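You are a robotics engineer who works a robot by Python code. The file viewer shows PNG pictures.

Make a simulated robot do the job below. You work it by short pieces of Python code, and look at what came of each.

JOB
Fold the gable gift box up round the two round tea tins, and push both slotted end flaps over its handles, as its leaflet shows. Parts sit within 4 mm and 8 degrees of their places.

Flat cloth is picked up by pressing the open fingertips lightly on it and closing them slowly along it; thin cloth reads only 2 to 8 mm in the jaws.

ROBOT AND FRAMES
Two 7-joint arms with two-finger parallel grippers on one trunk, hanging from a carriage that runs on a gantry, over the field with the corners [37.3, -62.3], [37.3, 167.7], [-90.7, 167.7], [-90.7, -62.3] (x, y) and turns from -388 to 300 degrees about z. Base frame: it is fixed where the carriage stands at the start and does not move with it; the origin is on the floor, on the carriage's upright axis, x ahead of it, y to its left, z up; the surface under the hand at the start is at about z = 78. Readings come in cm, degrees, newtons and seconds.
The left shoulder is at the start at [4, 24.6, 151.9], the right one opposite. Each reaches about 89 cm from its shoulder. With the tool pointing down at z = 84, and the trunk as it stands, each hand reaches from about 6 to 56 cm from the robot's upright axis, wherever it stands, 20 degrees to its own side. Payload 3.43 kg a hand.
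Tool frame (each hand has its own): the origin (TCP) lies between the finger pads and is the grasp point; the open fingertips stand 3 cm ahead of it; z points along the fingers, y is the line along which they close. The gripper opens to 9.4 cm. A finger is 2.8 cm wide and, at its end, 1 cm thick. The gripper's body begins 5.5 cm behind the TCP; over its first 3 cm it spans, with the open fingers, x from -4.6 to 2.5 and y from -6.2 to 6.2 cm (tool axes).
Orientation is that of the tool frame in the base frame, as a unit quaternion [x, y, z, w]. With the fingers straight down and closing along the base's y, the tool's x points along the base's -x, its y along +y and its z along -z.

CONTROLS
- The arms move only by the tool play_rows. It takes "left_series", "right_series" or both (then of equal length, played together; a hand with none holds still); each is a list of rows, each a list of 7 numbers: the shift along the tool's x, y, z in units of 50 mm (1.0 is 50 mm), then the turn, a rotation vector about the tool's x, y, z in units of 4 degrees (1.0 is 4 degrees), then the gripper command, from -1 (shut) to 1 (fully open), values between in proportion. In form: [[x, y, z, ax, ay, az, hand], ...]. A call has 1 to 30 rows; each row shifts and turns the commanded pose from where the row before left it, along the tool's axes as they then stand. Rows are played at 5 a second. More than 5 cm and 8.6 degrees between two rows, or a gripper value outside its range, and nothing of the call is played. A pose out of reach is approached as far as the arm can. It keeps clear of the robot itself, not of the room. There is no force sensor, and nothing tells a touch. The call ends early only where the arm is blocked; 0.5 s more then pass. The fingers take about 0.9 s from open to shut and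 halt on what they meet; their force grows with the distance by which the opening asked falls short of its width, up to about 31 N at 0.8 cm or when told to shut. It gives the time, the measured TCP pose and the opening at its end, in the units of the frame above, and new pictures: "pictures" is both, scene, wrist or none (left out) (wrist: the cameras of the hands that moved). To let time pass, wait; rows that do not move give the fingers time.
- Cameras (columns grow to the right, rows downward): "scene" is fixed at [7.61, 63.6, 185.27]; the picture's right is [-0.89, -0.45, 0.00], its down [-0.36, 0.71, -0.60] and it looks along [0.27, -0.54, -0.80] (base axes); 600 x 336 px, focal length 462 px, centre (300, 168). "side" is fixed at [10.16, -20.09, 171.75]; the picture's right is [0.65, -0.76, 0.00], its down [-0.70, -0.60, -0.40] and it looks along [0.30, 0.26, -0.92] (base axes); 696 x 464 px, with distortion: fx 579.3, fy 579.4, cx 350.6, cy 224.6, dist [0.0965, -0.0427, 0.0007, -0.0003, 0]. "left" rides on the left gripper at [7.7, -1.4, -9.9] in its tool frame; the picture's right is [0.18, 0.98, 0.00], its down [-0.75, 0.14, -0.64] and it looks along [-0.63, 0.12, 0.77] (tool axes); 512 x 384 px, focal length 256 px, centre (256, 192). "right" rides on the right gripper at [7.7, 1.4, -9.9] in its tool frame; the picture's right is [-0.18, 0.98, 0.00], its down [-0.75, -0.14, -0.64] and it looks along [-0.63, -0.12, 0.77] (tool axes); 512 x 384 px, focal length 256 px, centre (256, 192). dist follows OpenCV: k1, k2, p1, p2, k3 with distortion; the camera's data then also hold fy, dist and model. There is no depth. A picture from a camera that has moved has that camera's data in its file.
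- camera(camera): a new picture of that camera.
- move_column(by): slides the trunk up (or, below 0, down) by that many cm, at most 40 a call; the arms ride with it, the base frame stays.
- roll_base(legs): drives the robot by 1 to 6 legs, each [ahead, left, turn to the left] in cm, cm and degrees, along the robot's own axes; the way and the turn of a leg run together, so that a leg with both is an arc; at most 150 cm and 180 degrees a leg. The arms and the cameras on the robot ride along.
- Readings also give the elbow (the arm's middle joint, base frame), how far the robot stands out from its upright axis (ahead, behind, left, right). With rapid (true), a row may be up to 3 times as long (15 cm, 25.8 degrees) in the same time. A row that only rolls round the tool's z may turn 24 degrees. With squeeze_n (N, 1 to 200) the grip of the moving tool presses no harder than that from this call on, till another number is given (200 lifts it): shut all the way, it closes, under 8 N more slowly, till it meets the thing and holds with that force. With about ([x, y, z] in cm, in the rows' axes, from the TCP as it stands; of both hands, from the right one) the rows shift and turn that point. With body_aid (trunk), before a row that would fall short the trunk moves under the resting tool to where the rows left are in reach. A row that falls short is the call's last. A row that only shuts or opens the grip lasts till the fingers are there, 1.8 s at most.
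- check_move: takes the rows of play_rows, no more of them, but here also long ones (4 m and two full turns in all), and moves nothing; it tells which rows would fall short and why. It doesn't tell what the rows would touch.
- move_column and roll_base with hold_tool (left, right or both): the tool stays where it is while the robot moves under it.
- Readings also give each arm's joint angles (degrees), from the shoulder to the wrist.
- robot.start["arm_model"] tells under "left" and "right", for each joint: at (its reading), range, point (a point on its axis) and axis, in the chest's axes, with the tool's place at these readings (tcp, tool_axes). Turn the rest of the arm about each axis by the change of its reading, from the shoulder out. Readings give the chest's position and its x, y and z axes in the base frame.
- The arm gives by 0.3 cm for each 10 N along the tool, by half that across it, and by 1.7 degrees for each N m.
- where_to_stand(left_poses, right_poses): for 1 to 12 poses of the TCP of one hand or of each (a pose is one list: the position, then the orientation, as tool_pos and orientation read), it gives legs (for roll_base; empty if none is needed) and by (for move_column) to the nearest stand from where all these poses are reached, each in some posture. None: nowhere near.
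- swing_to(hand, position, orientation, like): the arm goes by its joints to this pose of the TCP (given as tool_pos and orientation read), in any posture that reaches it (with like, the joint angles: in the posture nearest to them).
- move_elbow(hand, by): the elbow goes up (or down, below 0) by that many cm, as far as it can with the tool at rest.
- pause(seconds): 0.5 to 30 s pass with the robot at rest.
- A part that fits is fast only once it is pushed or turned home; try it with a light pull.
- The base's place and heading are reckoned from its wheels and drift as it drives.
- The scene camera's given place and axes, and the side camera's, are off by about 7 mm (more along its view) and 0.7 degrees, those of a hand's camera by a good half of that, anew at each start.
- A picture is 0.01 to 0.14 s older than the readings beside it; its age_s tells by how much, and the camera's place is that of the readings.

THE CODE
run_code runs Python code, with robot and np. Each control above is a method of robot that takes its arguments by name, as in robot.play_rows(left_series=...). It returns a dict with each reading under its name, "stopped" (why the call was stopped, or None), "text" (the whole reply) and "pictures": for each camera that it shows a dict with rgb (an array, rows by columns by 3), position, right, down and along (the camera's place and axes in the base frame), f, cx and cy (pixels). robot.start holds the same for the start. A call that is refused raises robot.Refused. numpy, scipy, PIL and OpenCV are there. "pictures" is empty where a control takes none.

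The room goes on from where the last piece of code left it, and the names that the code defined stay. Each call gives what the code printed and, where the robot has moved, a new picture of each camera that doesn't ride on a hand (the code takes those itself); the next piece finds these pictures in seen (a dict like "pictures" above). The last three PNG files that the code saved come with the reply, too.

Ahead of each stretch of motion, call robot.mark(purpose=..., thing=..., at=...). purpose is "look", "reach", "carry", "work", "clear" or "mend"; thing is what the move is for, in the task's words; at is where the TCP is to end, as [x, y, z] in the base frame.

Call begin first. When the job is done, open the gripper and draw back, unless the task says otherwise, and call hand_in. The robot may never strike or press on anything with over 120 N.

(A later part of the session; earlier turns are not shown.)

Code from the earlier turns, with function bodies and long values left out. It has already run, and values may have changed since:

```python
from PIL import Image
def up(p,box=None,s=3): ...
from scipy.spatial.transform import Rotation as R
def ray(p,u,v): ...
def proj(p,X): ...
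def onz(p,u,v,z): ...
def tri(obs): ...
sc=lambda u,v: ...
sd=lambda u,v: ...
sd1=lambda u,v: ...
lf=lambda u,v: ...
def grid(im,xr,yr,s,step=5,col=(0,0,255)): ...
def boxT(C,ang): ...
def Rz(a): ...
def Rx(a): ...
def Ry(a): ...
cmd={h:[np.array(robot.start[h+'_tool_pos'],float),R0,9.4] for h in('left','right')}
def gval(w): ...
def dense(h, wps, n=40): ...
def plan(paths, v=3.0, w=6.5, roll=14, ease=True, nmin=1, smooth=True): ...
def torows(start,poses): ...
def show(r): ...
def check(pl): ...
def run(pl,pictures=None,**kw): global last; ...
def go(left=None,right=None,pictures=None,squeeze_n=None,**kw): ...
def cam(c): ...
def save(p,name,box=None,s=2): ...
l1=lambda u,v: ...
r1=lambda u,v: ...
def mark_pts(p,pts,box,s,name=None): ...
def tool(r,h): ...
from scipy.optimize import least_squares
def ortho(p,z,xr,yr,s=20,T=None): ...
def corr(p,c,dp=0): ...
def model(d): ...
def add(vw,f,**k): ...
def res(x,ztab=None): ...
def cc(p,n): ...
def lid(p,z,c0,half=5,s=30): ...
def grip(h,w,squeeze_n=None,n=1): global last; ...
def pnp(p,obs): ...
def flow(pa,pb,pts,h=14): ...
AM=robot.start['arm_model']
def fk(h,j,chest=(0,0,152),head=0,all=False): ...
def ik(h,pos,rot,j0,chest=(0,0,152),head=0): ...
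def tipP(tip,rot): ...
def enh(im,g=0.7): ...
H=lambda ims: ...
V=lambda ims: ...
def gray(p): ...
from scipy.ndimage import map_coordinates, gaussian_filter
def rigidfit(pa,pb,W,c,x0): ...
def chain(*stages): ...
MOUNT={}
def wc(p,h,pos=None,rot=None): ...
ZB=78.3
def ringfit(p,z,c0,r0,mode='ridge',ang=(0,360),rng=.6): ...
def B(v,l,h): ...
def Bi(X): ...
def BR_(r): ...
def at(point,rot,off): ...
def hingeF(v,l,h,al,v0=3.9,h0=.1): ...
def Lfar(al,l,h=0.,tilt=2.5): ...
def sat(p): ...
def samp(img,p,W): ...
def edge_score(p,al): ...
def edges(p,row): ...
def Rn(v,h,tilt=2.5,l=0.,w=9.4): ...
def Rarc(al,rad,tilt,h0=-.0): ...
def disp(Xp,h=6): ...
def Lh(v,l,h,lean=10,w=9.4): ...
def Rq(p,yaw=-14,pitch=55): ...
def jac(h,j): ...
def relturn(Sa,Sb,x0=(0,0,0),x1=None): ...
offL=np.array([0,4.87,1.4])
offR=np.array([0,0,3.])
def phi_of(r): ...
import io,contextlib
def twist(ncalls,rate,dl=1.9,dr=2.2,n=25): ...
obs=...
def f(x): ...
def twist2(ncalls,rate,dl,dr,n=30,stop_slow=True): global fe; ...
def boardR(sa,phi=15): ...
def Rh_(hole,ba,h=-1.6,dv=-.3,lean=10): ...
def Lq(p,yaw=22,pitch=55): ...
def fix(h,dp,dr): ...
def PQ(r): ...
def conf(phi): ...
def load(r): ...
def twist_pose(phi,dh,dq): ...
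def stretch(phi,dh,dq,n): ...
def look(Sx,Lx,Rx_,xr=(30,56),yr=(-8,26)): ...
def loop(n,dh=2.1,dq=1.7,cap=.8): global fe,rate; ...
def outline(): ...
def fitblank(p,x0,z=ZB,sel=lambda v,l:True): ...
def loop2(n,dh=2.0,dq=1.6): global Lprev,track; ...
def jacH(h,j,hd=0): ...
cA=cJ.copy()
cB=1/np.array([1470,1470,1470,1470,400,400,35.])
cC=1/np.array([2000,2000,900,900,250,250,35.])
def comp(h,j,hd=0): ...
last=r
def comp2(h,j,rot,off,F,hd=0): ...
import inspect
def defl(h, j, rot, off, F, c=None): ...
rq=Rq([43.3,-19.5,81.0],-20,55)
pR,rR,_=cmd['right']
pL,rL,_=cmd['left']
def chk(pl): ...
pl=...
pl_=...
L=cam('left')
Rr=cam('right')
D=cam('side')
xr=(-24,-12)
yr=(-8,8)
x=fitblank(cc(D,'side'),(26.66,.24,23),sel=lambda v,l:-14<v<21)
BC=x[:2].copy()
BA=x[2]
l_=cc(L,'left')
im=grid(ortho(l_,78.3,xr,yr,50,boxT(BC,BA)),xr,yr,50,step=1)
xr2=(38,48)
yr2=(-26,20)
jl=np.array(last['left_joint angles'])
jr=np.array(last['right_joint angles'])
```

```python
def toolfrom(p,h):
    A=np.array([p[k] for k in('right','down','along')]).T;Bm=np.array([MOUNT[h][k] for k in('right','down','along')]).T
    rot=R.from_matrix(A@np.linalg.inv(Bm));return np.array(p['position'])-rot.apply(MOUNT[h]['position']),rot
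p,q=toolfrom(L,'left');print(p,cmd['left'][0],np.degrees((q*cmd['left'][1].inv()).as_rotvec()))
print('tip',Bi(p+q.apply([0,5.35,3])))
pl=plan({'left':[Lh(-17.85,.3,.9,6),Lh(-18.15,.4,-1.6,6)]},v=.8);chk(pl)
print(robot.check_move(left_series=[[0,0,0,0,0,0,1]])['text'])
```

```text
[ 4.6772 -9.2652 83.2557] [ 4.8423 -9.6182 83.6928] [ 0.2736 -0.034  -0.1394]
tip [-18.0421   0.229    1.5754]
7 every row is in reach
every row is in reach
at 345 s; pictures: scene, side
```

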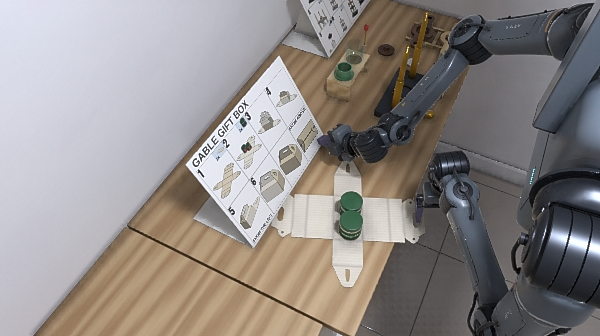

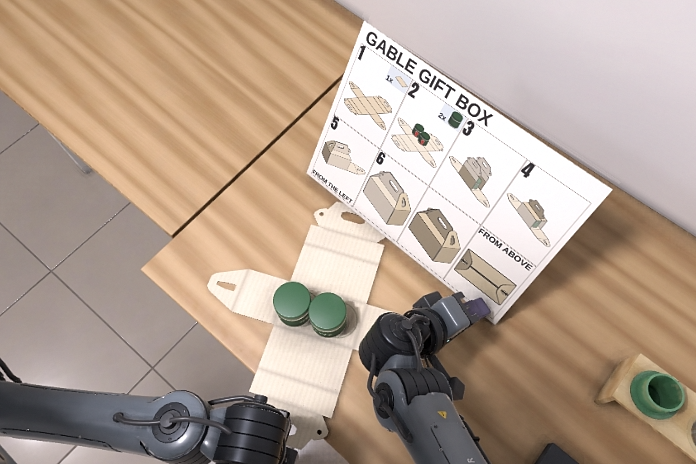

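```python
cmd['left'][0],cmd['left'][1]=p,q
p2,q2=toolfrom(Rr,'right');print(p2);cmd['right'][0],cmd['right'][1]=p2,q2
rq1=Rq([43.8,-19.5,80.9],-22,55);rq2=Rq([44.05,-19.5,80.9],-22,55)
r=go(left=[Lh(-17.87,.3,.8,7),Lh(-18.2,.4,-1.7,7)],right=[rq1,rq2],v=.8)
L=cam('left');Rr=cam('right');D=cam('side')
Image.fromarray(H([np.array(up(L,None,1.4)),np.array(up(Rr,None,1.4))])).save('b.png')
```

```text
[ 40.8495 -18.9782  82.9437]
left [ 4.41 -9.38 80.09] err [-0.0963 -0.2898  0.0104] rot err [ 0.3  0.  -0.2] w 9.41 j [-7.9, -0.8, -55.7, 97.9, -2.4, -95.7, -8.7]
right [ 41.6  -18.45  82.64] err [-0.1715  0.1294  0.0193] rot err [ 0.1  0.3 -0.1] w 0.0 j [49.6, 30.4, -101.3, 83.3, 15.9, -70.9, 10.0]
t 349.9 stopped None chest [-14.9, 0.06, 133.04]
at 350 s; pictures: scene, side, b.png
```

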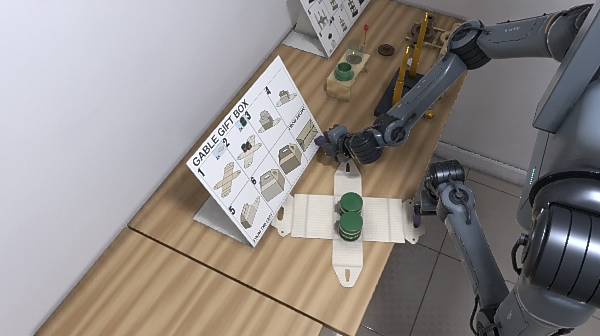

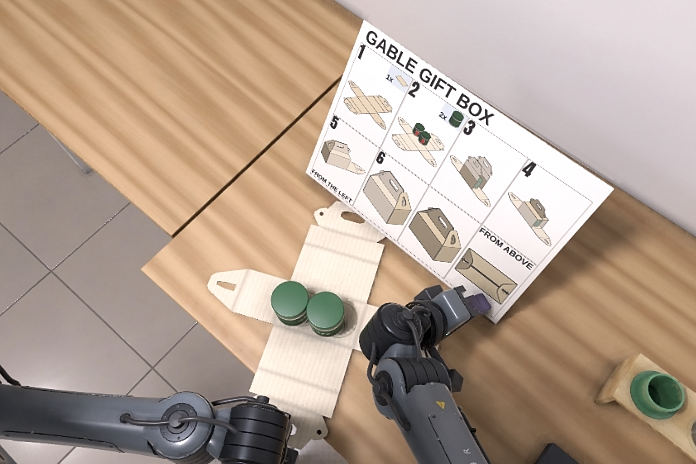

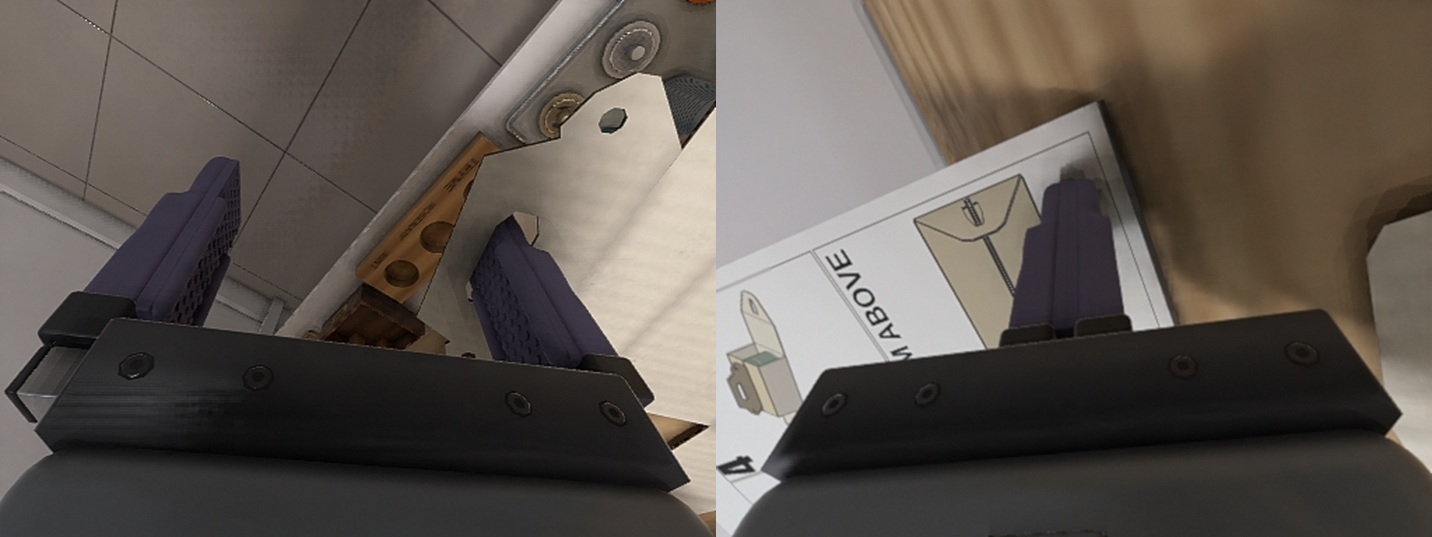

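```python
def PQ(r):
    p,q=tool(r,'left');Pp=p+q.apply(offL);p,q=tool(r,'right');return Pp,p+q.apply(offR)
P0,Q0=PQ(last);K0=np.array([43.6,9.5,0]);zP,zQ=P0[2],80.9;rotH0=cmd['left'][1];rotQ0=cmd['right'][1]
P0=P0*[1,1,0];Q0=Q0*[1,1,0]
def conf(phi):
    a=Rz(-.68*phi).apply(K0-P0);Pp=np.array([P0[0]-.015*phi,K0[1]-a[1],0]);K=Pp+a
    return Pp,K,K+Rz(.32*phi).apply(Q0-K0)
phis=np.linspace(-10,45,111);lens=np.array([np.linalg.norm(conf(f)[2]-conf(f)[0]) for f in phis])
def twist_pose(phi,F,dn=.3):
    Pp,K,Q=conf(phi);u=(Q-Pp)/np.linalg.norm(Q-Pp);rh=Rz(-.68*phi)*rotH0
    dl=defl('left',last['left_joint angles'],rh,offL,F*u);dr=defl('right',last['right_joint angles'],rotQ0,offR,-F*u+[0,0,dn*F])
    return [at(Pp+[0,0,zP],rh,offL)-dl[0],R.from_rotvec(-np.radians(dl[2]))*rh,9.4],[at(Q+[0,0,zQ],rotQ0,offR)-dr[0],R.from_rotvec(-np.radians(dr[2]))*rotQ0,0]
def errs(r): return [np.array(r[h+'_tool_pos'])-cmd[h][0] for h in('left','right')]
def stretch(phi,F,n,dn=.3):
    a,b=twist_pose(phi,F,dn);pl=plan({'left':[a],'right':[b]},nmin=n,ease=False)
    with contextlib.redirect_stdout(io.StringIO()) as o: r=run(pl)
    if r['stopped']:
        print(r['stopped'])
        for h in('left','right'):
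            p,q=tool(r,h);cmd[h][0]=p;cmd[h][1]=q
    e=errs(r);a,b=PQ(r)
    print('t',r['time'],'phi %.1f'%phi_of(r),'eL',e[0].round(2),'%.2f'%np.linalg.norm(e[0]),'eR',e[1].round(2),'%.2f'%np.linalg.norm(e[1]),'P',a.round(1),'Q',b.round(1));return r
for f in(0,10,20,30): print(f,*[x.round(1) for x in conf(f)])
ok=chk(plan({h:[twist_pose(f,50)[i] for f in(0,10,20,28)] for i,h in enumerate(('left','right'))},v=1.))
R_a=Rr
if ok:
    robot.mark(purpose='mend',thing='far handle wedged under the leaflet stand',at=[float(x) for x in twist_pose(20,40)[0][0]])
    r=stretch(.8,40,10);r=stretch(2,42,15)
    L=cam('left');Rr=cam('right');D=cam('side')
    Image.fromarray(H([np.array(up(L,None,1.4)),np.array(up(Rr,None,1.4))])).save('b.png')
    print(fitblank(cc(D,'side'),(*BC,BA-1),sel=lambda v,l:-14<v<21))
```

```text
0 [ 8.7 -7.5  0. ] [43.6  9.5  0. ] [ 43.9 -19.4   0. ]
10 [ 8.5 -3.3  0. ] [45.2  9.5  0. ] [ 47.1 -19.3   0. ]
20 [8.4 1.2 0. ] [46.3  9.5  0. ] [ 49.8 -19.2   0. ]
30 [8.2 5.7 0. ] [46.9  9.5  0. ] [ 52.  -18.9   0. ]
18 every row is in reach
t 355.6 phi 3.1 eL [ 0.61 -0.58  0.19] 0.86 eR [-0.76  0.39  0.03] 0.85 P [ 7.9 -7.4 77.8] Q [ 44.4 -19.9  81.5]
t 358.8 phi 4.5 eL [ 0.54 -0.5   0.4 ] 0.84 eR [-0.87  0.51 -0.02] 1.01 P [ 7.8 -6.8 78. ] Q [ 44.8 -19.8  81.5]
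[25.5399  0.8191 19.0396]
at 359 s; pictures: scene, side, b.png
```

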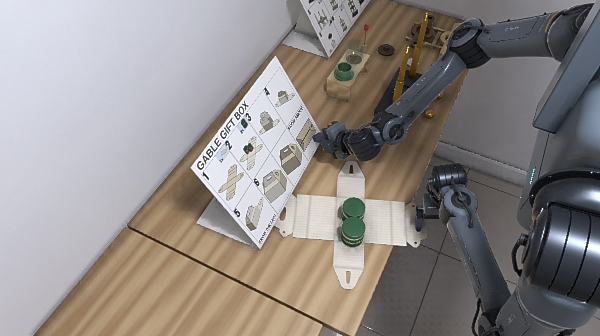

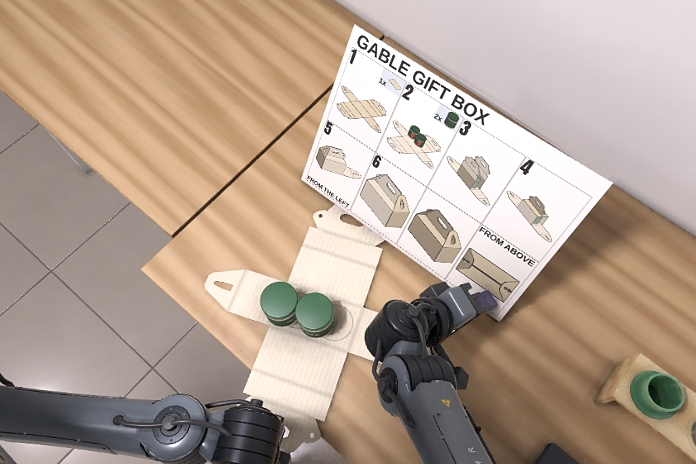

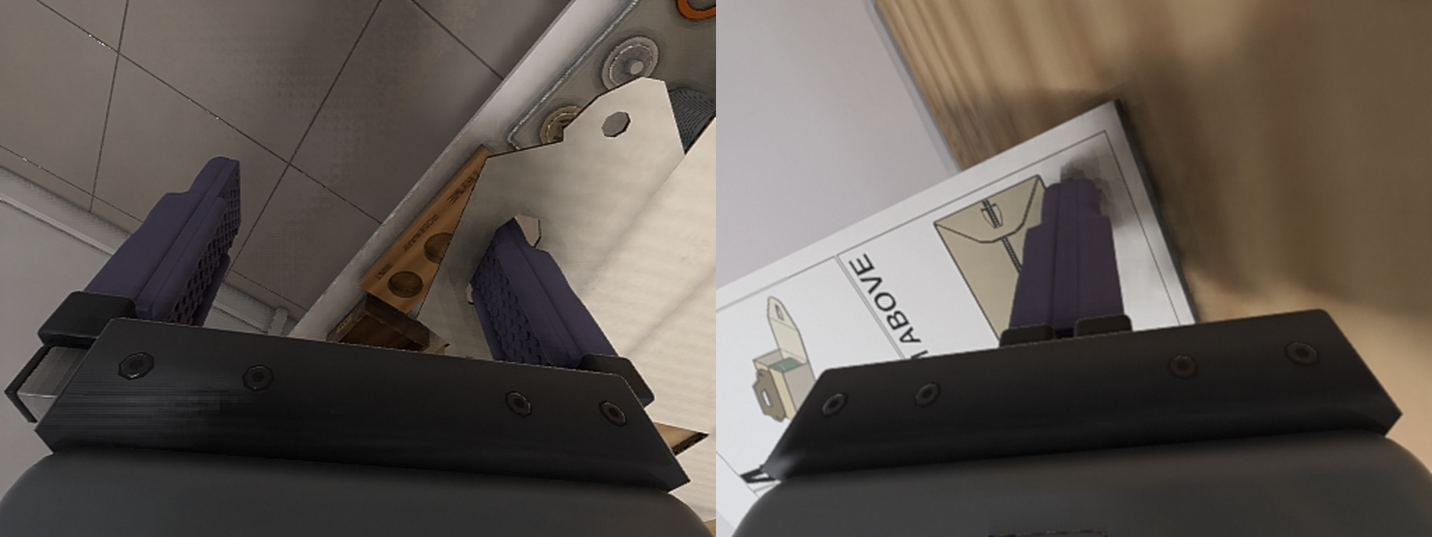

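```python
def tins(Dp,guess):
    d=cc(Dp,'side');a=np.asarray(Dp['rgb'],float);m=((a[...,1]-a[...,0]>25)&(a[...,1]>85)).astype(np.uint8)
    out=[]
    for g in guess:
        c=np.array(g[:2],float)
        for it in range(2): c,rad,e=ringfit(d,ZB+5.65,c,2.95,'edge',(0,360),rng=1.4 if it==0 else .6)
        out.append(c)
    return out
TT=tins(D,[onz(cc(D,'side'),278,299,84),onz(cc(D,'side'),314,310,84)]);print(TT)
Fc=45;rate=1.2
def tloop(n,Fmax=62,dn=.35,lead=1.6):
    global Fc,rate
    for i in range(n):
        f0=phi_of(last);r=stretch(f0+min(lead,max(rate,.1)),Fc,12,dn)
        if r['stopped']: break
        d=phi_of(r)-f0;rate=.5*rate+.5*d;em=max(np.linalg.norm(e) for e in errs(r))
        if d<.6 and em<2.1: Fc=min(Fmax,Fc+6)
        if d>2.2: Fc=max(15,Fc-10)
        if em<.35: break
tloop(5)
L=cam('left');Rr=cam('right');D=cam('side')
Image.fromarray(H([np.array(up(L,None,1.4)),np.array(up(Rr,None,1.4))])).save('b.png')
print(Fc,fitblank(cc(D,'side'),(25.8,2.5,19-.68*(phi_of(last)-4.5)),sel=lambda v,l:-14<v<21))
```

```text
[array([22.2785,  5.0353]), array([24.5212, -0.313 ])]
t 364.8 phi 5.6 eL [ 0.99 -0.61  0.3 ] 1.21 eR [-1.59  0.89 -0.07] 1.82 P [ 8.1 -5.3 77.8] Q [ 45.2 -19.5  81.4]
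t 367.8 phi 6.3 eL [ 1.12 -0.66  0.51] 1.40 eR [-1.64  1.    0.06] 1.92 P [ 8.2 -4.8 78. ] Q [ 45.5 -19.5  81.5]
t 370.5 phi 7.3 eL [ 0.93 -0.78  0.45] 1.30 eR [-1.44  1.04  0.02] 1.77 P [ 8.  -4.8 78. ] Q [ 45.8 -19.4  81.5]
t 373.1 phi 7.7 eL [ 0.93 -0.97  0.48] 1.42 eR [-1.73  1.01  0.11] 2.01 P [ 8.  -4.5 78. ] Q [ 45.9 -19.5  81.5]
t 375.6 phi 8.0 eL [ 1.16 -0.88  0.63] 1.58 eR [-1.76  1.19  0.03] 2.13 P [ 8.1 -4.3 78.1] Q [ 46.  -19.4  81.5]
51 [25.9469  1.6249 19.11  ]
at 376 s; pictures: scene, side, b.png
```

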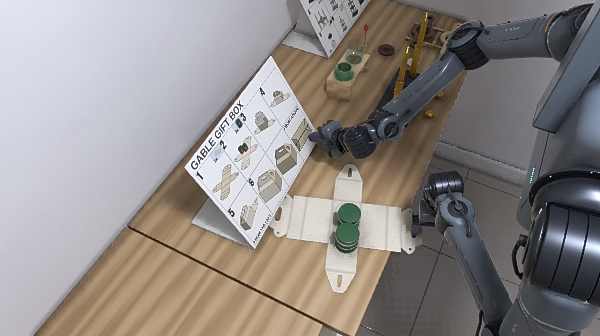

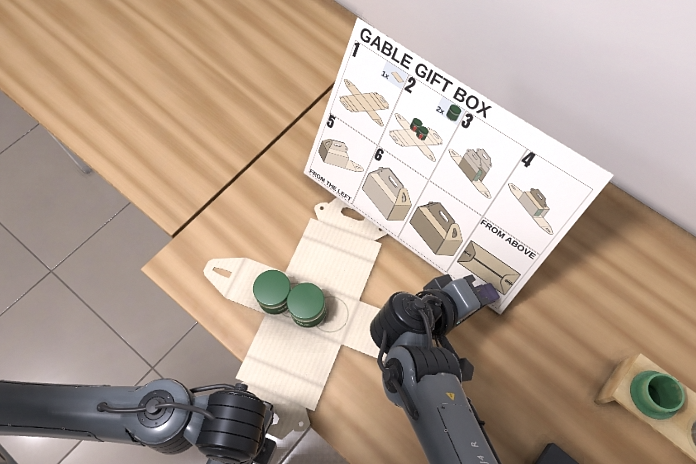

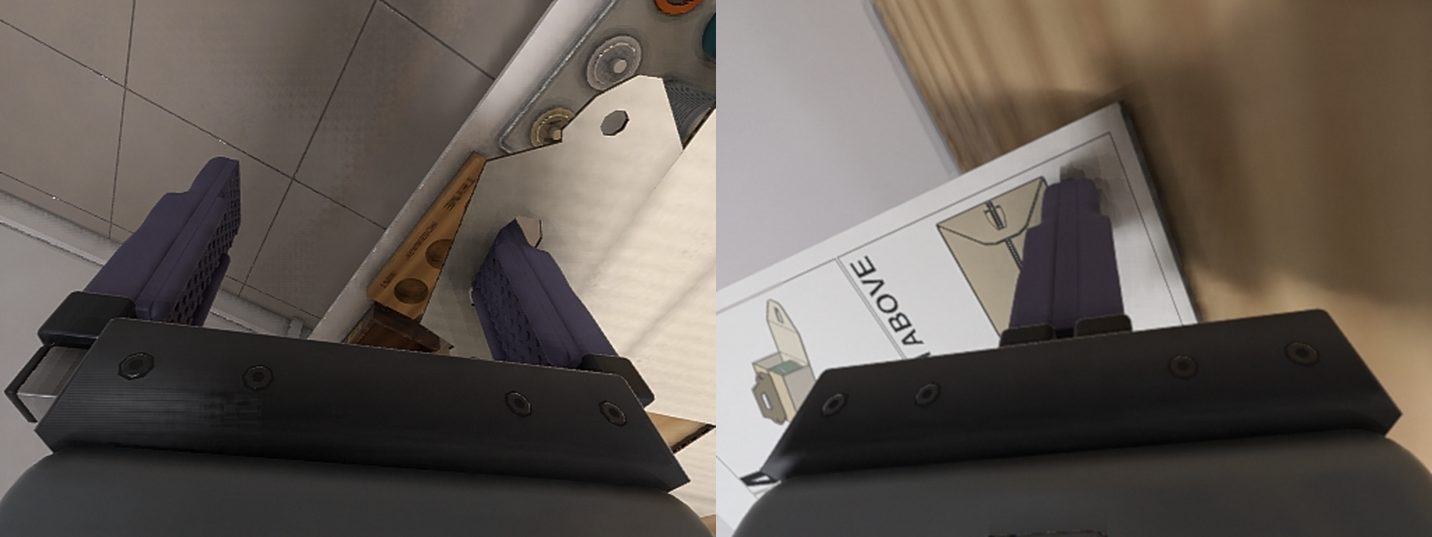

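```python
def wedge(Dp,name='a.png'):
    xr=(38,50);yr=(-3,17)
    Image.fromarray(grid(ortho(cc(Dp,'side'),78.3,xr,yr,55),xr,yr,55,step=1)).save(name)
def fitb(Dp,g):
    d=cc(Dp,'side');x=np.array(g,float)
    for i in range(3): x=fitblank(d,x,sel=lambda v,l:-15<v<19.5 and not(l>3 and abs(v)<5 and l<12))
    return x
Fc=57;tloop(5,Fmax=60)
L=cam('left');Rr=cam('right');D=cam('side');wedge(D)
Image.fromarray(H([np.array(up(L,None,1.4)),np.array(up(Rr,None,1.4))])).save('b.png')
print(Fc,fitb(D,(26,2.2,16)))
```

```text
t 378.2 phi 8.3 eL [ 1.31 -0.98  0.68] 1.78 eR [-1.87  1.29  0.06] 2.27 P [ 8.  -4.3 78.1] Q [ 46.1 -19.5  81.6]
t 380.8 phi 8.2 eL [ 1.49 -0.88  0.6 ] 1.83 eR [-1.89  1.27  0.1 ] 2.27 P [ 8.2 -4.1 78. ] Q [ 46.1 -19.5  81.7]
t 383.3 phi 8.6 eL [ 1.41 -0.79  0.61] 1.72 eR [-1.68  1.13  0.15] 2.04 P [ 8.1 -4.2 78. ] Q [ 46.2 -19.7  81.7]
t 385.9 phi 8.9 eL [ 1.45 -0.94  0.75] 1.88 eR [-1.9   1.2   0.16] 2.25 P [ 8.1 -4.  78.1] Q [ 46.2 -19.7  81.8]
t 388.4 phi 8.7 eL [ 1.56 -0.98  0.75] 1.99 eR [-1.95  1.23  0.17] 2.31 P [ 8.1 -4.  78.1] Q [ 46.2 -19.6  81.8]
60 [26.1844  1.7793 19.5855]
at 388 s; pictures: scene, side, a.png, b.png
```

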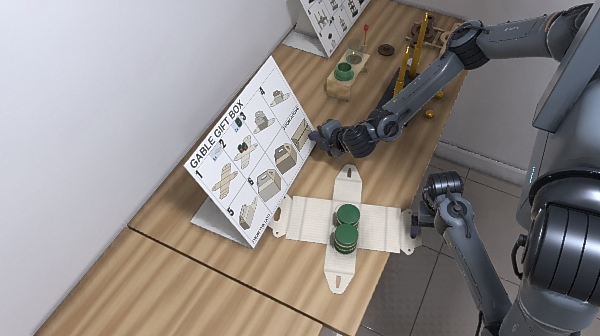

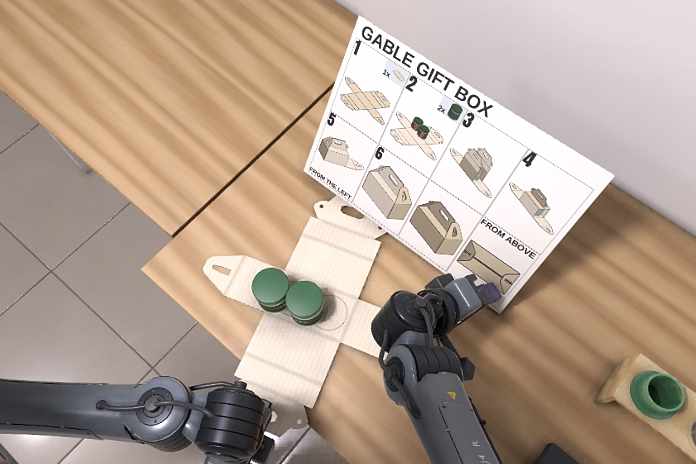

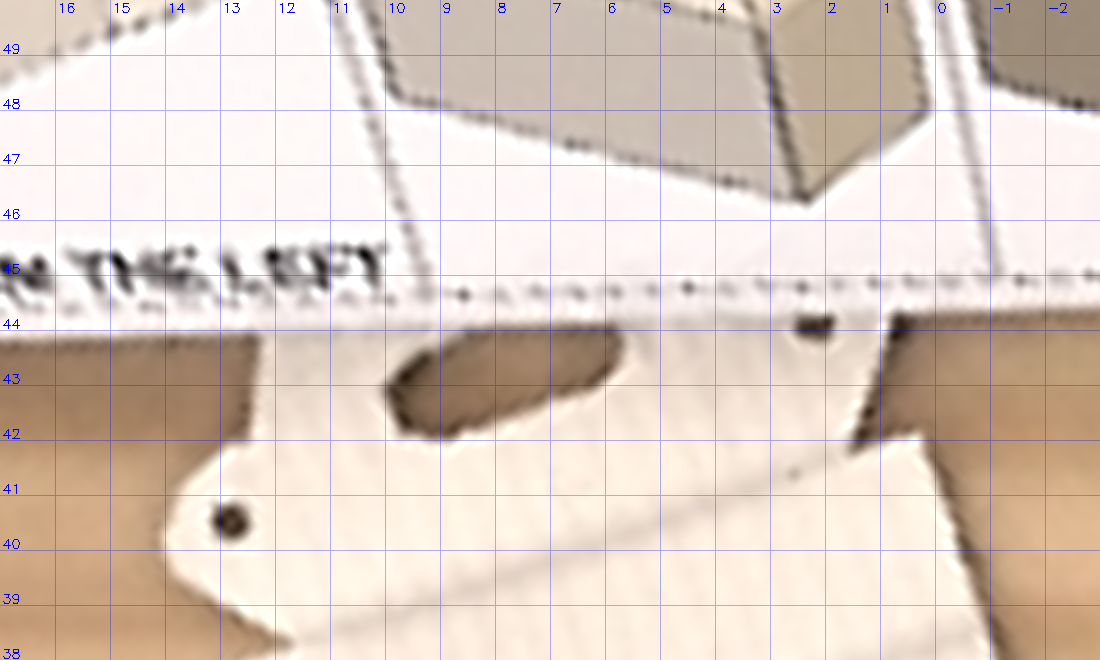

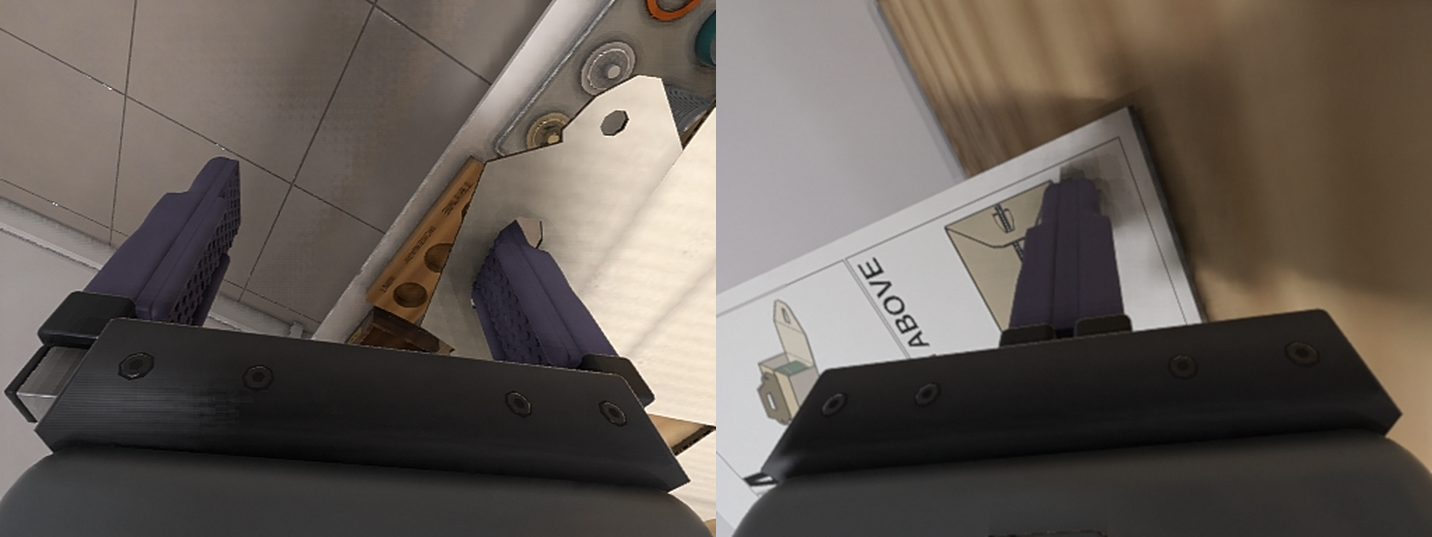

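```python
def relang(Dp):
    d=cc(Dp,'side');g=gaussian_filter(gray(d),.5);pts=[]
    for y in list(np.arange(14.5,18.5,.25))+list(np.arange(-12,-1,.25)):
        xs=np.linspace(42.5,50,301);uv=proj(d,np.c_[xs,np.full(301,y),np.full(301,78.4)])-.5
        v=np.gradient(map_coordinates(g,[uv[:,1],uv[:,0]],order=1));pts.append((y,xs[np.argmax(v)]))
    pts=np.array(pts);s=least_squares(lambda x:x[0]+x[1]*pts[:,0]-pts[:,1],[np.median(pts[:,1]),0],loss='cauchy',f_scale=.05).x
    return s[0],-np.degrees(np.arctan(s[1]))
x=fitb(D,(26,2.2,18));print(x,relang(D));D_55=D
def ik2(h,pos,rot,j0,chest,head,ez):
    rg=np.array(AM[h]['range'])
    def f(j):
        p,r,pts=fk(h,j,chest,head,True);return np.r_[(p-pos)*3,np.degrees((r*rot.inv()).as_rotvec()),.3*(pts[3][2]-ez),.001*(j-j0)]
    s=least_squares(f,np.clip(j0,rg[:,0]+3.1,rg[:,1]-3.1),bounds=(rg[:,0]+3,rg[:,1]-3),max_nfev=60);return s.x,np.linalg.norm(s.fun[:6]),fk(h,s.x,chest,head,True)[2][3]
a,b=PQ(last);u=(b-a)*[1,1,0];u/=np.linalg.norm(u)
for cz in(133,123,113,105):
  for h,off,F in(('left',offL,60*u),('right',offR,-60*u+[0,0,20])):
    p,q=tool(last,h);j0=np.array(last[h+'_joint angles']);o=[]
    for ez in(cz-34,cz-28,cz-20,cz-10):
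        j,e,el=ik2(h,p,q,j0,(-14.9,.06,cz),0,ez)
        if e<.2: o.append('%s el%s %.2f'%(j.round(0),el.round(0),np.linalg.norm(defl(h,j,q,off,F)[0])))
    print(cz,h);print('  '+'\n  '.join(o))
```

```text
[26.1518  1.8332 19.3455] (np.float64(44.29619081977388), np.float64(1.711707148956739))
133 left
  [ -7.   5. -62. 103.  20. -98. -30.] el[-13.  25.  99.] 2.32
  [ -16.  -15.  -27.   94.  -81. -107.   34.] el[-17.  15. 101.] 1.66
133 right
  [  8.  -2. -25.  78.  44. -34. -84.] el[ -3. -22. 100.] 1.41
  [ 28.  23. -69.  78.  41. -59. -38.] el[  5. -35. 105.] 2.00
  [ 50.  30. -98.  82.  10. -69.  12.] el[ 13. -39. 113.] 2.23
  [  76.   15. -131.   78.  -41.  -59.   87.] el[ 21. -31. 123.] 2.28
123 left
  
123 right
  [  10.   -2.  -26.   93.   56.  -45. -101.] el[ -2. -22.  90.] 1.11
  [ 27.  24. -61.  93.  56. -67. -64.] el[  5. -36.  95.] 1.59
  [ 46.  36. -82.  97.  17. -77.  -9.] el[ 10. -42. 103.] 1.82
  [  72.   30. -104.   93.  -53.  -70.   73.] el[ 18. -39. 113.] 1.77
113 left
  
113 right
  [  17.   -6.  -27.  102.   75.  -52. -125.] el[  2. -20.  82.] 0.88
  [ 42.  37. -65. 108.  11. -87. -18.] el[  9. -43.  93.] 1.46
105 left
  
105 right
  [  33.   11.  -18.  107.  -81. -102.   26.] el[ 10. -30.  79.] 0.94
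  [ 44.  35. -58. 114.  22. -95. -36.] el[ 11. -42.  85.] 1.24
at 388 s; pictures: none, as the robot has not moved
```

```python
p,q=tool(last,'left');j0=np.array(last['left_joint angles']);print(j0,np.linalg.norm(defl('left',j0,q,offL,60*u)[0]))
Jm=jacH('left',j0);_,_,_,tau=defl('left',j0,q,offL,60*u);print((Jm[:3]*((cA+cC)/2*tau)*100).round(2))
def deflH(h,j,rot,off,F,hd):
    c=(cA+cC)/2;J=jacH(h,j,hd);F=np.array(F,float);o=rot.apply(off)/100;tau=J.T@np.r_[F,np.cross(o,F)];return (J@(c*tau))[:3]*100
import itertools,time as _t
t0=_t.time();res_=[]
for cx,cy,cz,hd in itertools.product((-15,-25),(0,-12),(133,123,113),(0,-25)):
    if _t.time()-t0>50: break
    best=None
    for ez in(cz-33,cz-24,cz-12):
        j,e,el=ik2('left',p,q,j0,(cx,cy,cz),hd,ez)
        if e<.2:
            d=np.linalg.norm(deflH('left',j,q,offL,60*u,hd))
            res_.append((round(d,2),cx,cy,cz,hd,j.round(0),el.round(0)))
for r_ in sorted(res_,key=lambda x:x[0])[:25]: print(r_)
```

```text
[-10.9   3.5 -53.  103.4  -5.4 -97.9 -13.9] 2.1651031735812207
[[ 0.98  0.02  0.41  0.21 -0.    0.3  -0.  ]
 [ 0.   -0.21  0.31 -0.19 -0.   -0.5  -0.  ]
 [ 0.27  0.13 -0.06  0.49  0.   -0.03  0.  ]]
(np.float64(1.71), -25, 0, 133, 0, array([  -2.,  -20.,  -18.,   81.,  -81., -107.,   28.]), array([-19.,  12., 101.]))
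(np.float64(1.73), -25, 0, 133, -25, array([ -13.,  -20.,    3.,  101.,  -80., -106.,   26.]), array([-19.,  12., 101.]))
(np.float64(1.73), -25, 0, 133, -25, array([ -13.,  -20.,    3.,  101.,  -79., -106.,   26.]), array([-20.,  12., 101.]))
(np.float64(1.73), -25, -12, 123, -25, array([ -27.,   11.,  -18.,  135.,   17., -112.,  -42.]), array([-20.,  19.,  92.]))
(np.float64(1.76), -15, 0, 133, 0, array([ -15.,   -6.,  -37.,   99.,  -56., -101.,   19.]), array([-17.,  19., 100.]))
(np.float64(1.8), -15, 0, 123, -25, array([ -14.,   13.,  -50.,  129.,   11., -111.,   -7.]), array([-5., 28., 90.]))
(np.float64(1.86), -25, -12, 133, 0, array([ -11.,  -20.,    1.,   98.,  -80., -110.,    4.]), array([-24.,   1., 101.]))
(np.float64(1.86), -25, -12, 133, 0, array([ -11.,  -20.,    1.,   98.,  -80., -110.,    4.]), array([-24.,   1., 101.]))
(np.float64(1.9), -25, 0, 133, 0, array([  -4.,  -11.,  -29.,   89.,  -47., -101.,    5.]), array([-20.,  16., 100.]))
(np.float64(1.97), -25, -12, 133, 0, array([ -13.,  -10.,  -11.,  103.,  -54., -103.,  -10.]), array([-26.,   6., 100.]))
(np.float64(2.01), -25, 0, 133, -25, array([-17.,  -6., -14., 107., -36., -99.,   1.]), array([-19.,  19., 100.]))
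(np.float64(2.25), -25, -12, 133, -25, array([-30.,  -6.,  -1., 120., -22., -96., -27.]), array([-25.,  12., 102.]))
(np.float64(2.34), -15, -12, 123, -25, array([  16.,   42.,  -97.,  141.,   81., -108.,  -32.]), array([14., 24., 97.]))
(np.float64(2.34), -25, -12, 133, -25, array([ -16.,   19.,  -38.,  115.,   73., -101.,  -79.]), array([-13.,  20., 101.]))
(np.float64(2.39), -15, -12, 133, 0, array([  -5.,   20.,  -66.,  113.,   64., -101.,  -68.]), array([-13.,  21., 100.]))
(np.float64(2.41), -15, -12, 133, -25, array([-41.,  11., -20., 126.,  -9., -88., -16.]), array([-17.,  22., 106.]))
(np.float64(2.6), -15, 0, 133, -25, array([-14.,  13., -54., 113.,  35., -95., -27.]), array([ -4.,  28., 100.]))
(np.float64(2.6), -15, -12, 133, -25, array([-21.,  24., -55., 121.,  81., -93., -70.]), array([ -5.,  23., 103.]))
at 388 s; pictures: none, as the robot has not moved
```

```python
r=robot.move_elbow(hand='right',by=-9.);last=r;show(r);print(r['text'][:200],r['right_elbow'],phi_of(r))
Rr=cam('right');L=cam('left');Image.fromarray(H([np.array(up(L,None,1.4)),np.array(up(Rr,None,1.4))])).save('b.png')
```

```text
left [ 3.74 -5.41 80.07] err [ 1.5869 -0.9581  0.7712] rot err [-0.9 -2.4 -1.7] w 9.42 j [-10.8, 3.5, -53.0, 103.4, -5.4, -97.9, -13.8]
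right [ 44.01 -18.76  83.57] err [-1.9112  1.2139  0.2271] rot err [0.9 1.8 1.9] w 0.0 j [23.4, 19.8, -61.7, 77.2, 45.0, -54.9, -47.5]
t 390.0 stopped None chest [-14.76, -0.01, 133.12]
time: 390.0
left_tool_pos: [3.74, -5.41, 80.07]
left_orientation: [0.589, 0.806, -0.038, -0.046]
left_gripper_width: 9.42
left_joint angles: [-10.8, 3.5, -53.0, 103.4, -5.4, -97.9, -13.8]
left_elbow:  [3.41, -33.51, 103.37] 8.794554313505065
at 390 s; pictures: scene, side, b.png
```

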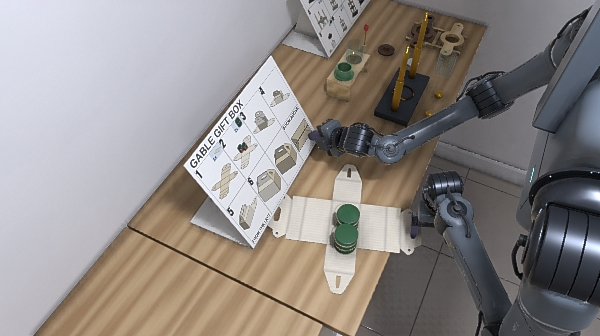

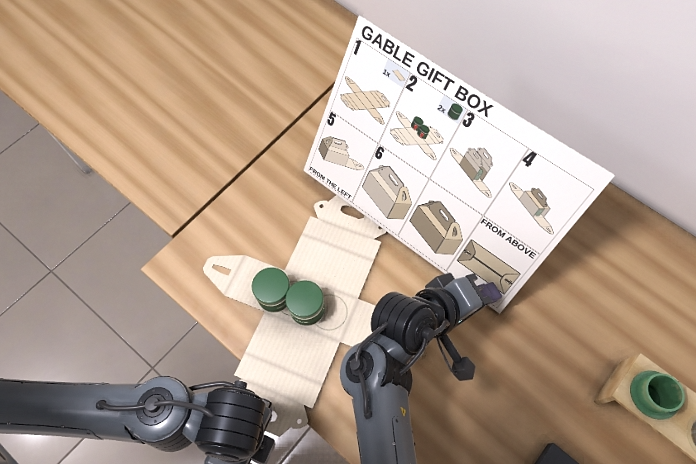

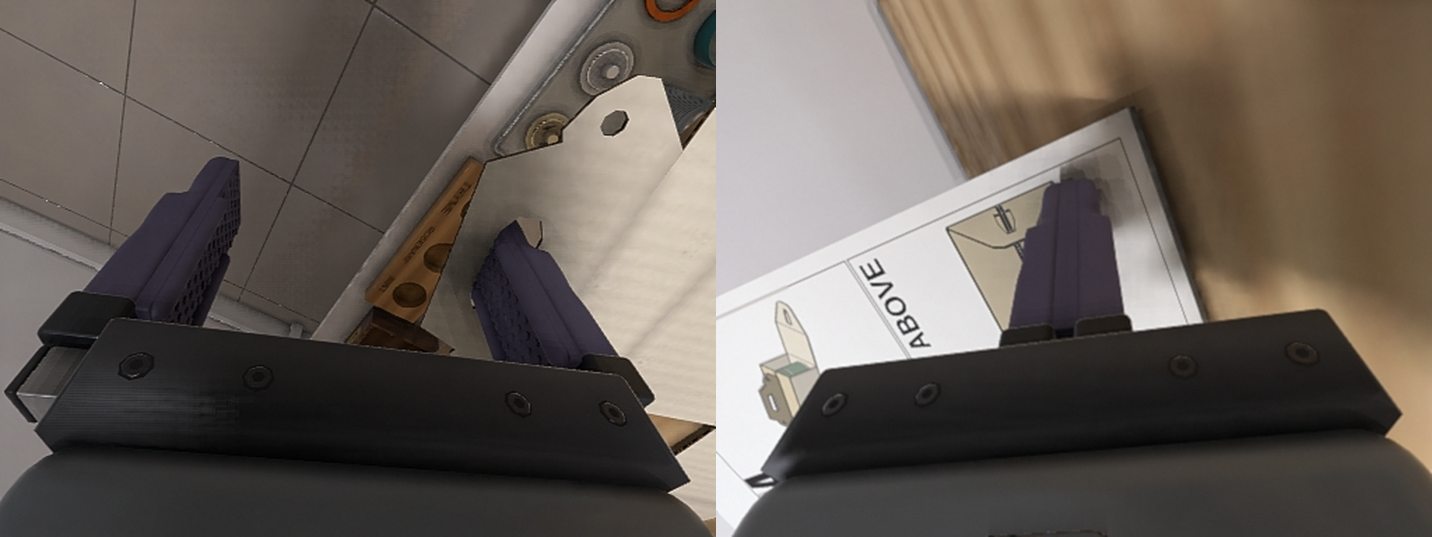

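```python
def samples(bx,edge):
    T=boxT(bx[:2],bx[2]);pts=[]
    o,hs=outline()
    for poly in o+hs[:1]:
        for a,b in zip(poly[:-1],poly[1:]):
            a,b=np.array(a),np.array(b);n=np.linalg.norm(b-a);nn=np.array([(b-a)[1],-(b-a)[0]])/n
            for t in np.arange(0,n,.15):
                q=a+(b-a)*t/n
                if q[0]<-14.5 or q[0]>17.2+.28*(q[1]+3) or q[1]<-9 or (abs(q[0])<7 and 0<q[1]<13): continue
                for d in(-.3,-.15,0,.15,.3): pts.append([*(q+d*nn),ZB])
    WB_=T(np.array(pts))
    ss,uu=np.meshgrid(np.arange(-11,17,.3),np.arange(1,26,.3))
    WL_=np.array([edge[0],0,78.4])+Rz(edge[1]).apply(np.c_[uu.ravel()*.5,ss.ravel(),uu.ravel()*.866])
    return WB_,WL_
WB,WL=samples((26.15,1.83,19.0),(44.3,1.7));KK=np.array([44.2,6,0])
def rel(Da,Db,x0=(0,0,0),x1=None):
    a,b=relturn(Da,Db,x0,x1);print('stand',a[:3].round(3),'blank',b[:3].round(3),'REL',(b-a)[:3].round(3));return a,b
def hold(dl,dr,n=30):
    pl=plan({'left':[[cmd['left'][0]+dl,None,None]],'right':[[cmd['right'][0]+dr,None,None]]},nmin=n,ease=False)
    with contextlib.redirect_stdout(io.StringIO()) as o: r=run(pl)
    if r['stopped']:
        print(r['stopped'])
        for h in('left','right'):
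            p,q=tool(r,h);cmd[h][0]=p;cmd[h][1]=q
    e=errs(r);a,b=PQ(r)
    print('t',r['time'],'phi %.1f'%phi_of(r),'eL',e[0].round(2),'%.2f'%np.linalg.norm(e[0]),'eR',e[1].round(2),'%.2f'%np.linalg.norm(e[1]),'P',a.round(1),'Q',b.round(1));return r
D0=cam('side');rel(D_55,D0)
e=errs(last);r=hold(-.2*e[0],-.17*e[1]+[0,0,-.15],10)
D1=cam('side');rel(D0,D1)
if not r['stopped']:
    r=hold(0,0,30);D2=cam('side');rel(D0,D2)
Rr=cam('right');L=cam('left');Image.fromarray(H([np.array(up(L,None,1.4)),np.array(up(Rr,None,1.4))])).save('b.png')
```

```text
stand [0.038 0.023 0.01 ] blank [0.03  0.039 0.027] REL [-0.008  0.016  0.017]
stopped in row 9 (right hand): the arm was blocked; the commanded pose is now the measured one
t 392.1 phi 7.9 eL [0. 0. 0.] 0.00 eR [0. 0. 0.] 0.00 P [ 8.1 -3.8 78.2] Q [ 45.9 -19.4  81.6]
stand [-0.31   0.104  0.177] blank [-0.2    0.061  0.138] REL [ 0.11  -0.044 -0.039]
at 393 s; pictures: scene, side, b.png
```

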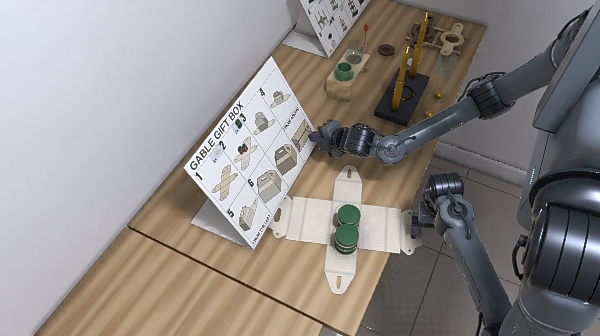

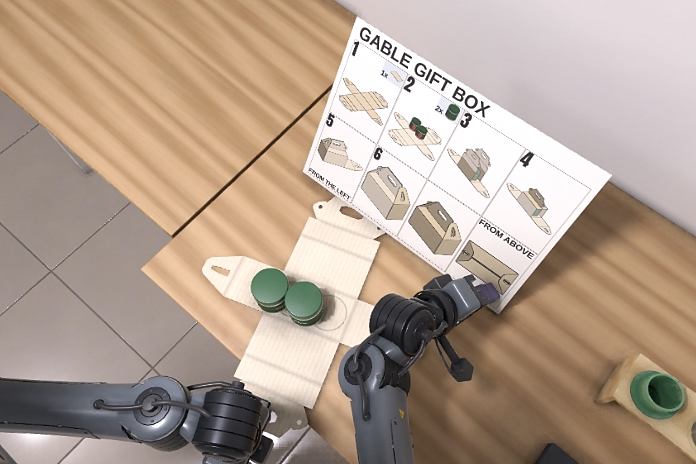

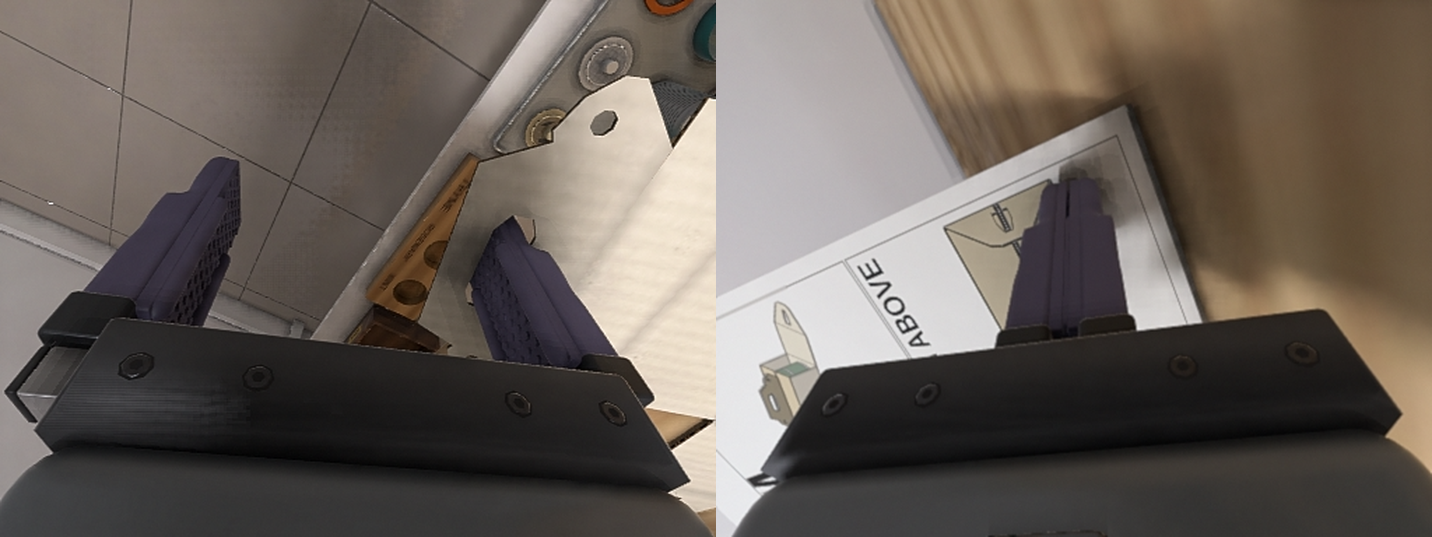

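```python
print({k:(v if k!='rgb' else 0) for k,v in D1.items()})
D2=cam('side');rel(D0,D2,(-.3,.1,.15))
r=robot.pause(seconds=3);last=r;show(r)
D3=cam('side');rel(D0,D3,(-.3,.1,.15));wedge(D3)
```

```text
{'position': array([ 10.16, -20.09, 171.75]), 'right': array([ 0.6508, -0.7592,  0.    ]), 'down': array([-0.6973, -0.5978, -0.3955]), 'along': array([ 0.3003,  0.2574, -0.9185]), 'f': 579.3, 'cx': 350.6, 'cy': 224.6, 'fy': 579.4, 'dist': array([ 0.0965, -0.0427,  0.0007, -0.0003,  0.    ]), 'model': 'radial', 'age_s': 0.026, 'rgb': 0}
stand [-0.266  0.152  0.127] blank [-0.126  0.126  0.531] REL [ 0.139 -0.026  0.404]
left [ 3.8  -5.3  79.95] err [ 0.15 -0.09 -0.16] rot err [-0.3  0.  -0.1] w 9.41 j [-10.6, 3.9, -53.2, 103.6, -5.8, -97.2, -14.0]
right [ 43.65 -18.47  83.42] err [0.05 0.   0.04] rot err [-0.1 -0.1 -0. ] w 0.0 j [23.0, 20.0, -61.4, 77.8, 44.8, -54.5, -47.7]
t 399.1 stopped None chest [-14.88, -0.1, 133.0]
stand [-0.257  0.187  0.086] blank [-0.095  0.163  0.701] REL [ 0.162 -0.024  0.615]
at 399 s; pictures: scene, side, a.png
```

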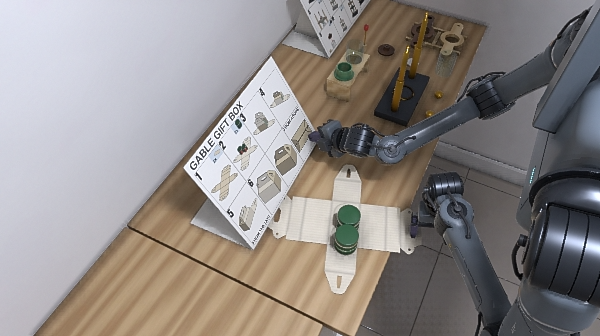

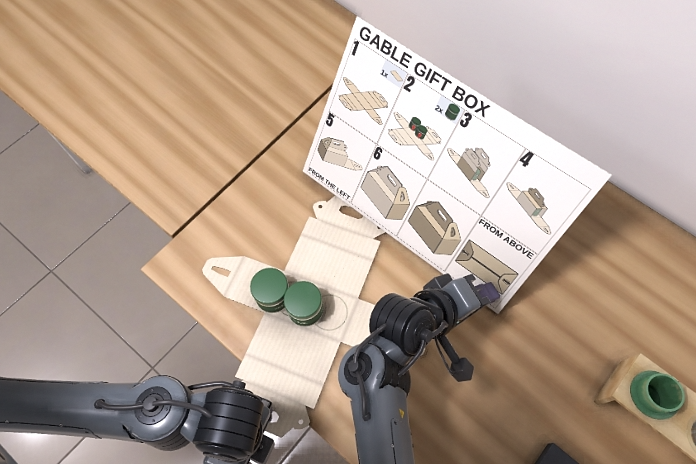

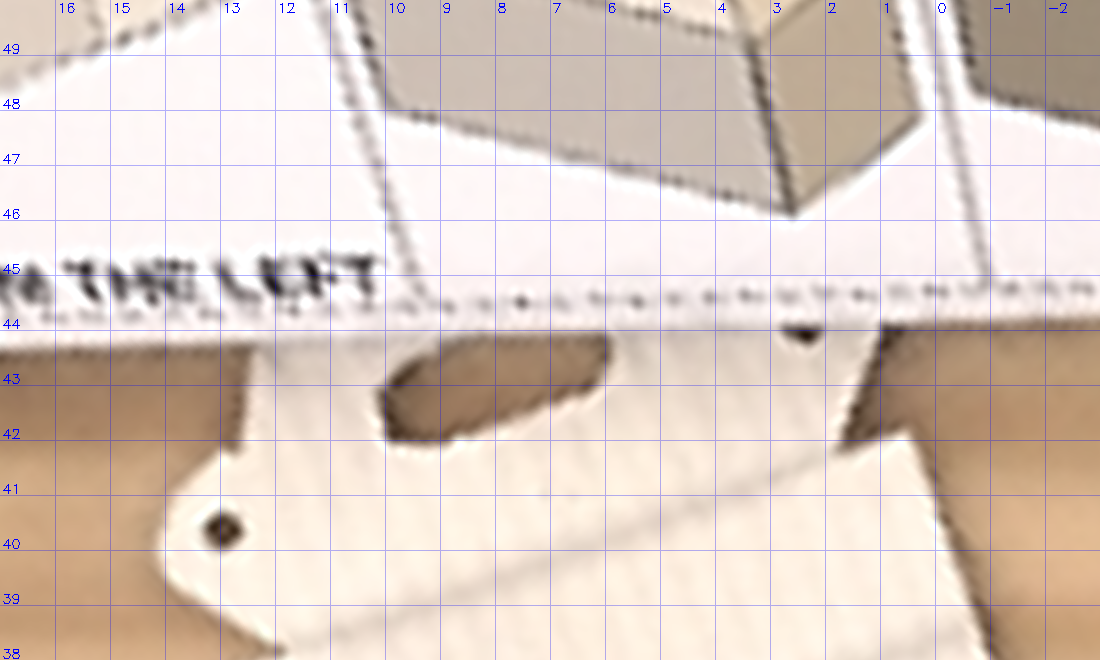

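```python
st=robot.start
print(st['left_tool_pos'],st['left_orientation'],st['left_joint angles'],st['chest position'])
j=np.array(st['left_joint angles']);J=jac('left',j);q=R.from_quat(st['left_orientation'])
for c in(cA,cB,cC):
    Cm=J@np.diag(c)@J.T;M=q.as_matrix();print(c,'\n',(np.diag(M.T@Cm[:3,:3]@M)*100).round(4),np.degrees(np.diag(M.T@Cm[3:,3:]@M)).round(2))
print(type(obs),len(obs));print(obs[:2] if isinstance(obs,list) else obs)
print({k:v for k,v in AM['left'].items()})
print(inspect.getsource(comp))
```

```text
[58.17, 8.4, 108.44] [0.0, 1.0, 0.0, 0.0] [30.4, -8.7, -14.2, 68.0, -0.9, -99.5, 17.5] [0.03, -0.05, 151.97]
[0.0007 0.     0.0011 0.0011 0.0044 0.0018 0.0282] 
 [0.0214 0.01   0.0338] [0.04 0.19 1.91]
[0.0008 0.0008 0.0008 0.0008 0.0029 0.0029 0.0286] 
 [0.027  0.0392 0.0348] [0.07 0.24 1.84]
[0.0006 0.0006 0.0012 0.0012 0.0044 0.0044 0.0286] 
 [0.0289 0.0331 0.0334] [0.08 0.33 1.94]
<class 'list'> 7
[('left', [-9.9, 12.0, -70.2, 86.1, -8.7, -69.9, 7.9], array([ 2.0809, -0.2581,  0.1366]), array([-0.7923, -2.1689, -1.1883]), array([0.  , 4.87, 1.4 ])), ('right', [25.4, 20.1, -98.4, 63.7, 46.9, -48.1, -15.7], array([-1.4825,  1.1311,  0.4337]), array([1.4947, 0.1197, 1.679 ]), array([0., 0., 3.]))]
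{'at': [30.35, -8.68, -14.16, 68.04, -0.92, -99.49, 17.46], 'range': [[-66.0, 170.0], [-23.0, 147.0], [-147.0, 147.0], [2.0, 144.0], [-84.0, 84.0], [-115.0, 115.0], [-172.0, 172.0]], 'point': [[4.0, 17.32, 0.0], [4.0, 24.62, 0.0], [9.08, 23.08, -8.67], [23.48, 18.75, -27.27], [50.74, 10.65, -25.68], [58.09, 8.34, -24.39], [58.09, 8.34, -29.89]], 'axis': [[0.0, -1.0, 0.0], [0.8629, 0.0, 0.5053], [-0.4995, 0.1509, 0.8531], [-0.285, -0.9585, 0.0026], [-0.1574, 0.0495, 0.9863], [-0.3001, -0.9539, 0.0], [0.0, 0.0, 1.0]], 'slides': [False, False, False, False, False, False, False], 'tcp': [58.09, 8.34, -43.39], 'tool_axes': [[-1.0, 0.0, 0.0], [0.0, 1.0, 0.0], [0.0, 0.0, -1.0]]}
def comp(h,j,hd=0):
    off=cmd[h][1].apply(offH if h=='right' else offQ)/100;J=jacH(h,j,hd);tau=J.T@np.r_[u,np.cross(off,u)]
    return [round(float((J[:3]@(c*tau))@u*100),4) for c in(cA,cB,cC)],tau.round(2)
at 399 s; pictures: none, as the robot has not moved
```

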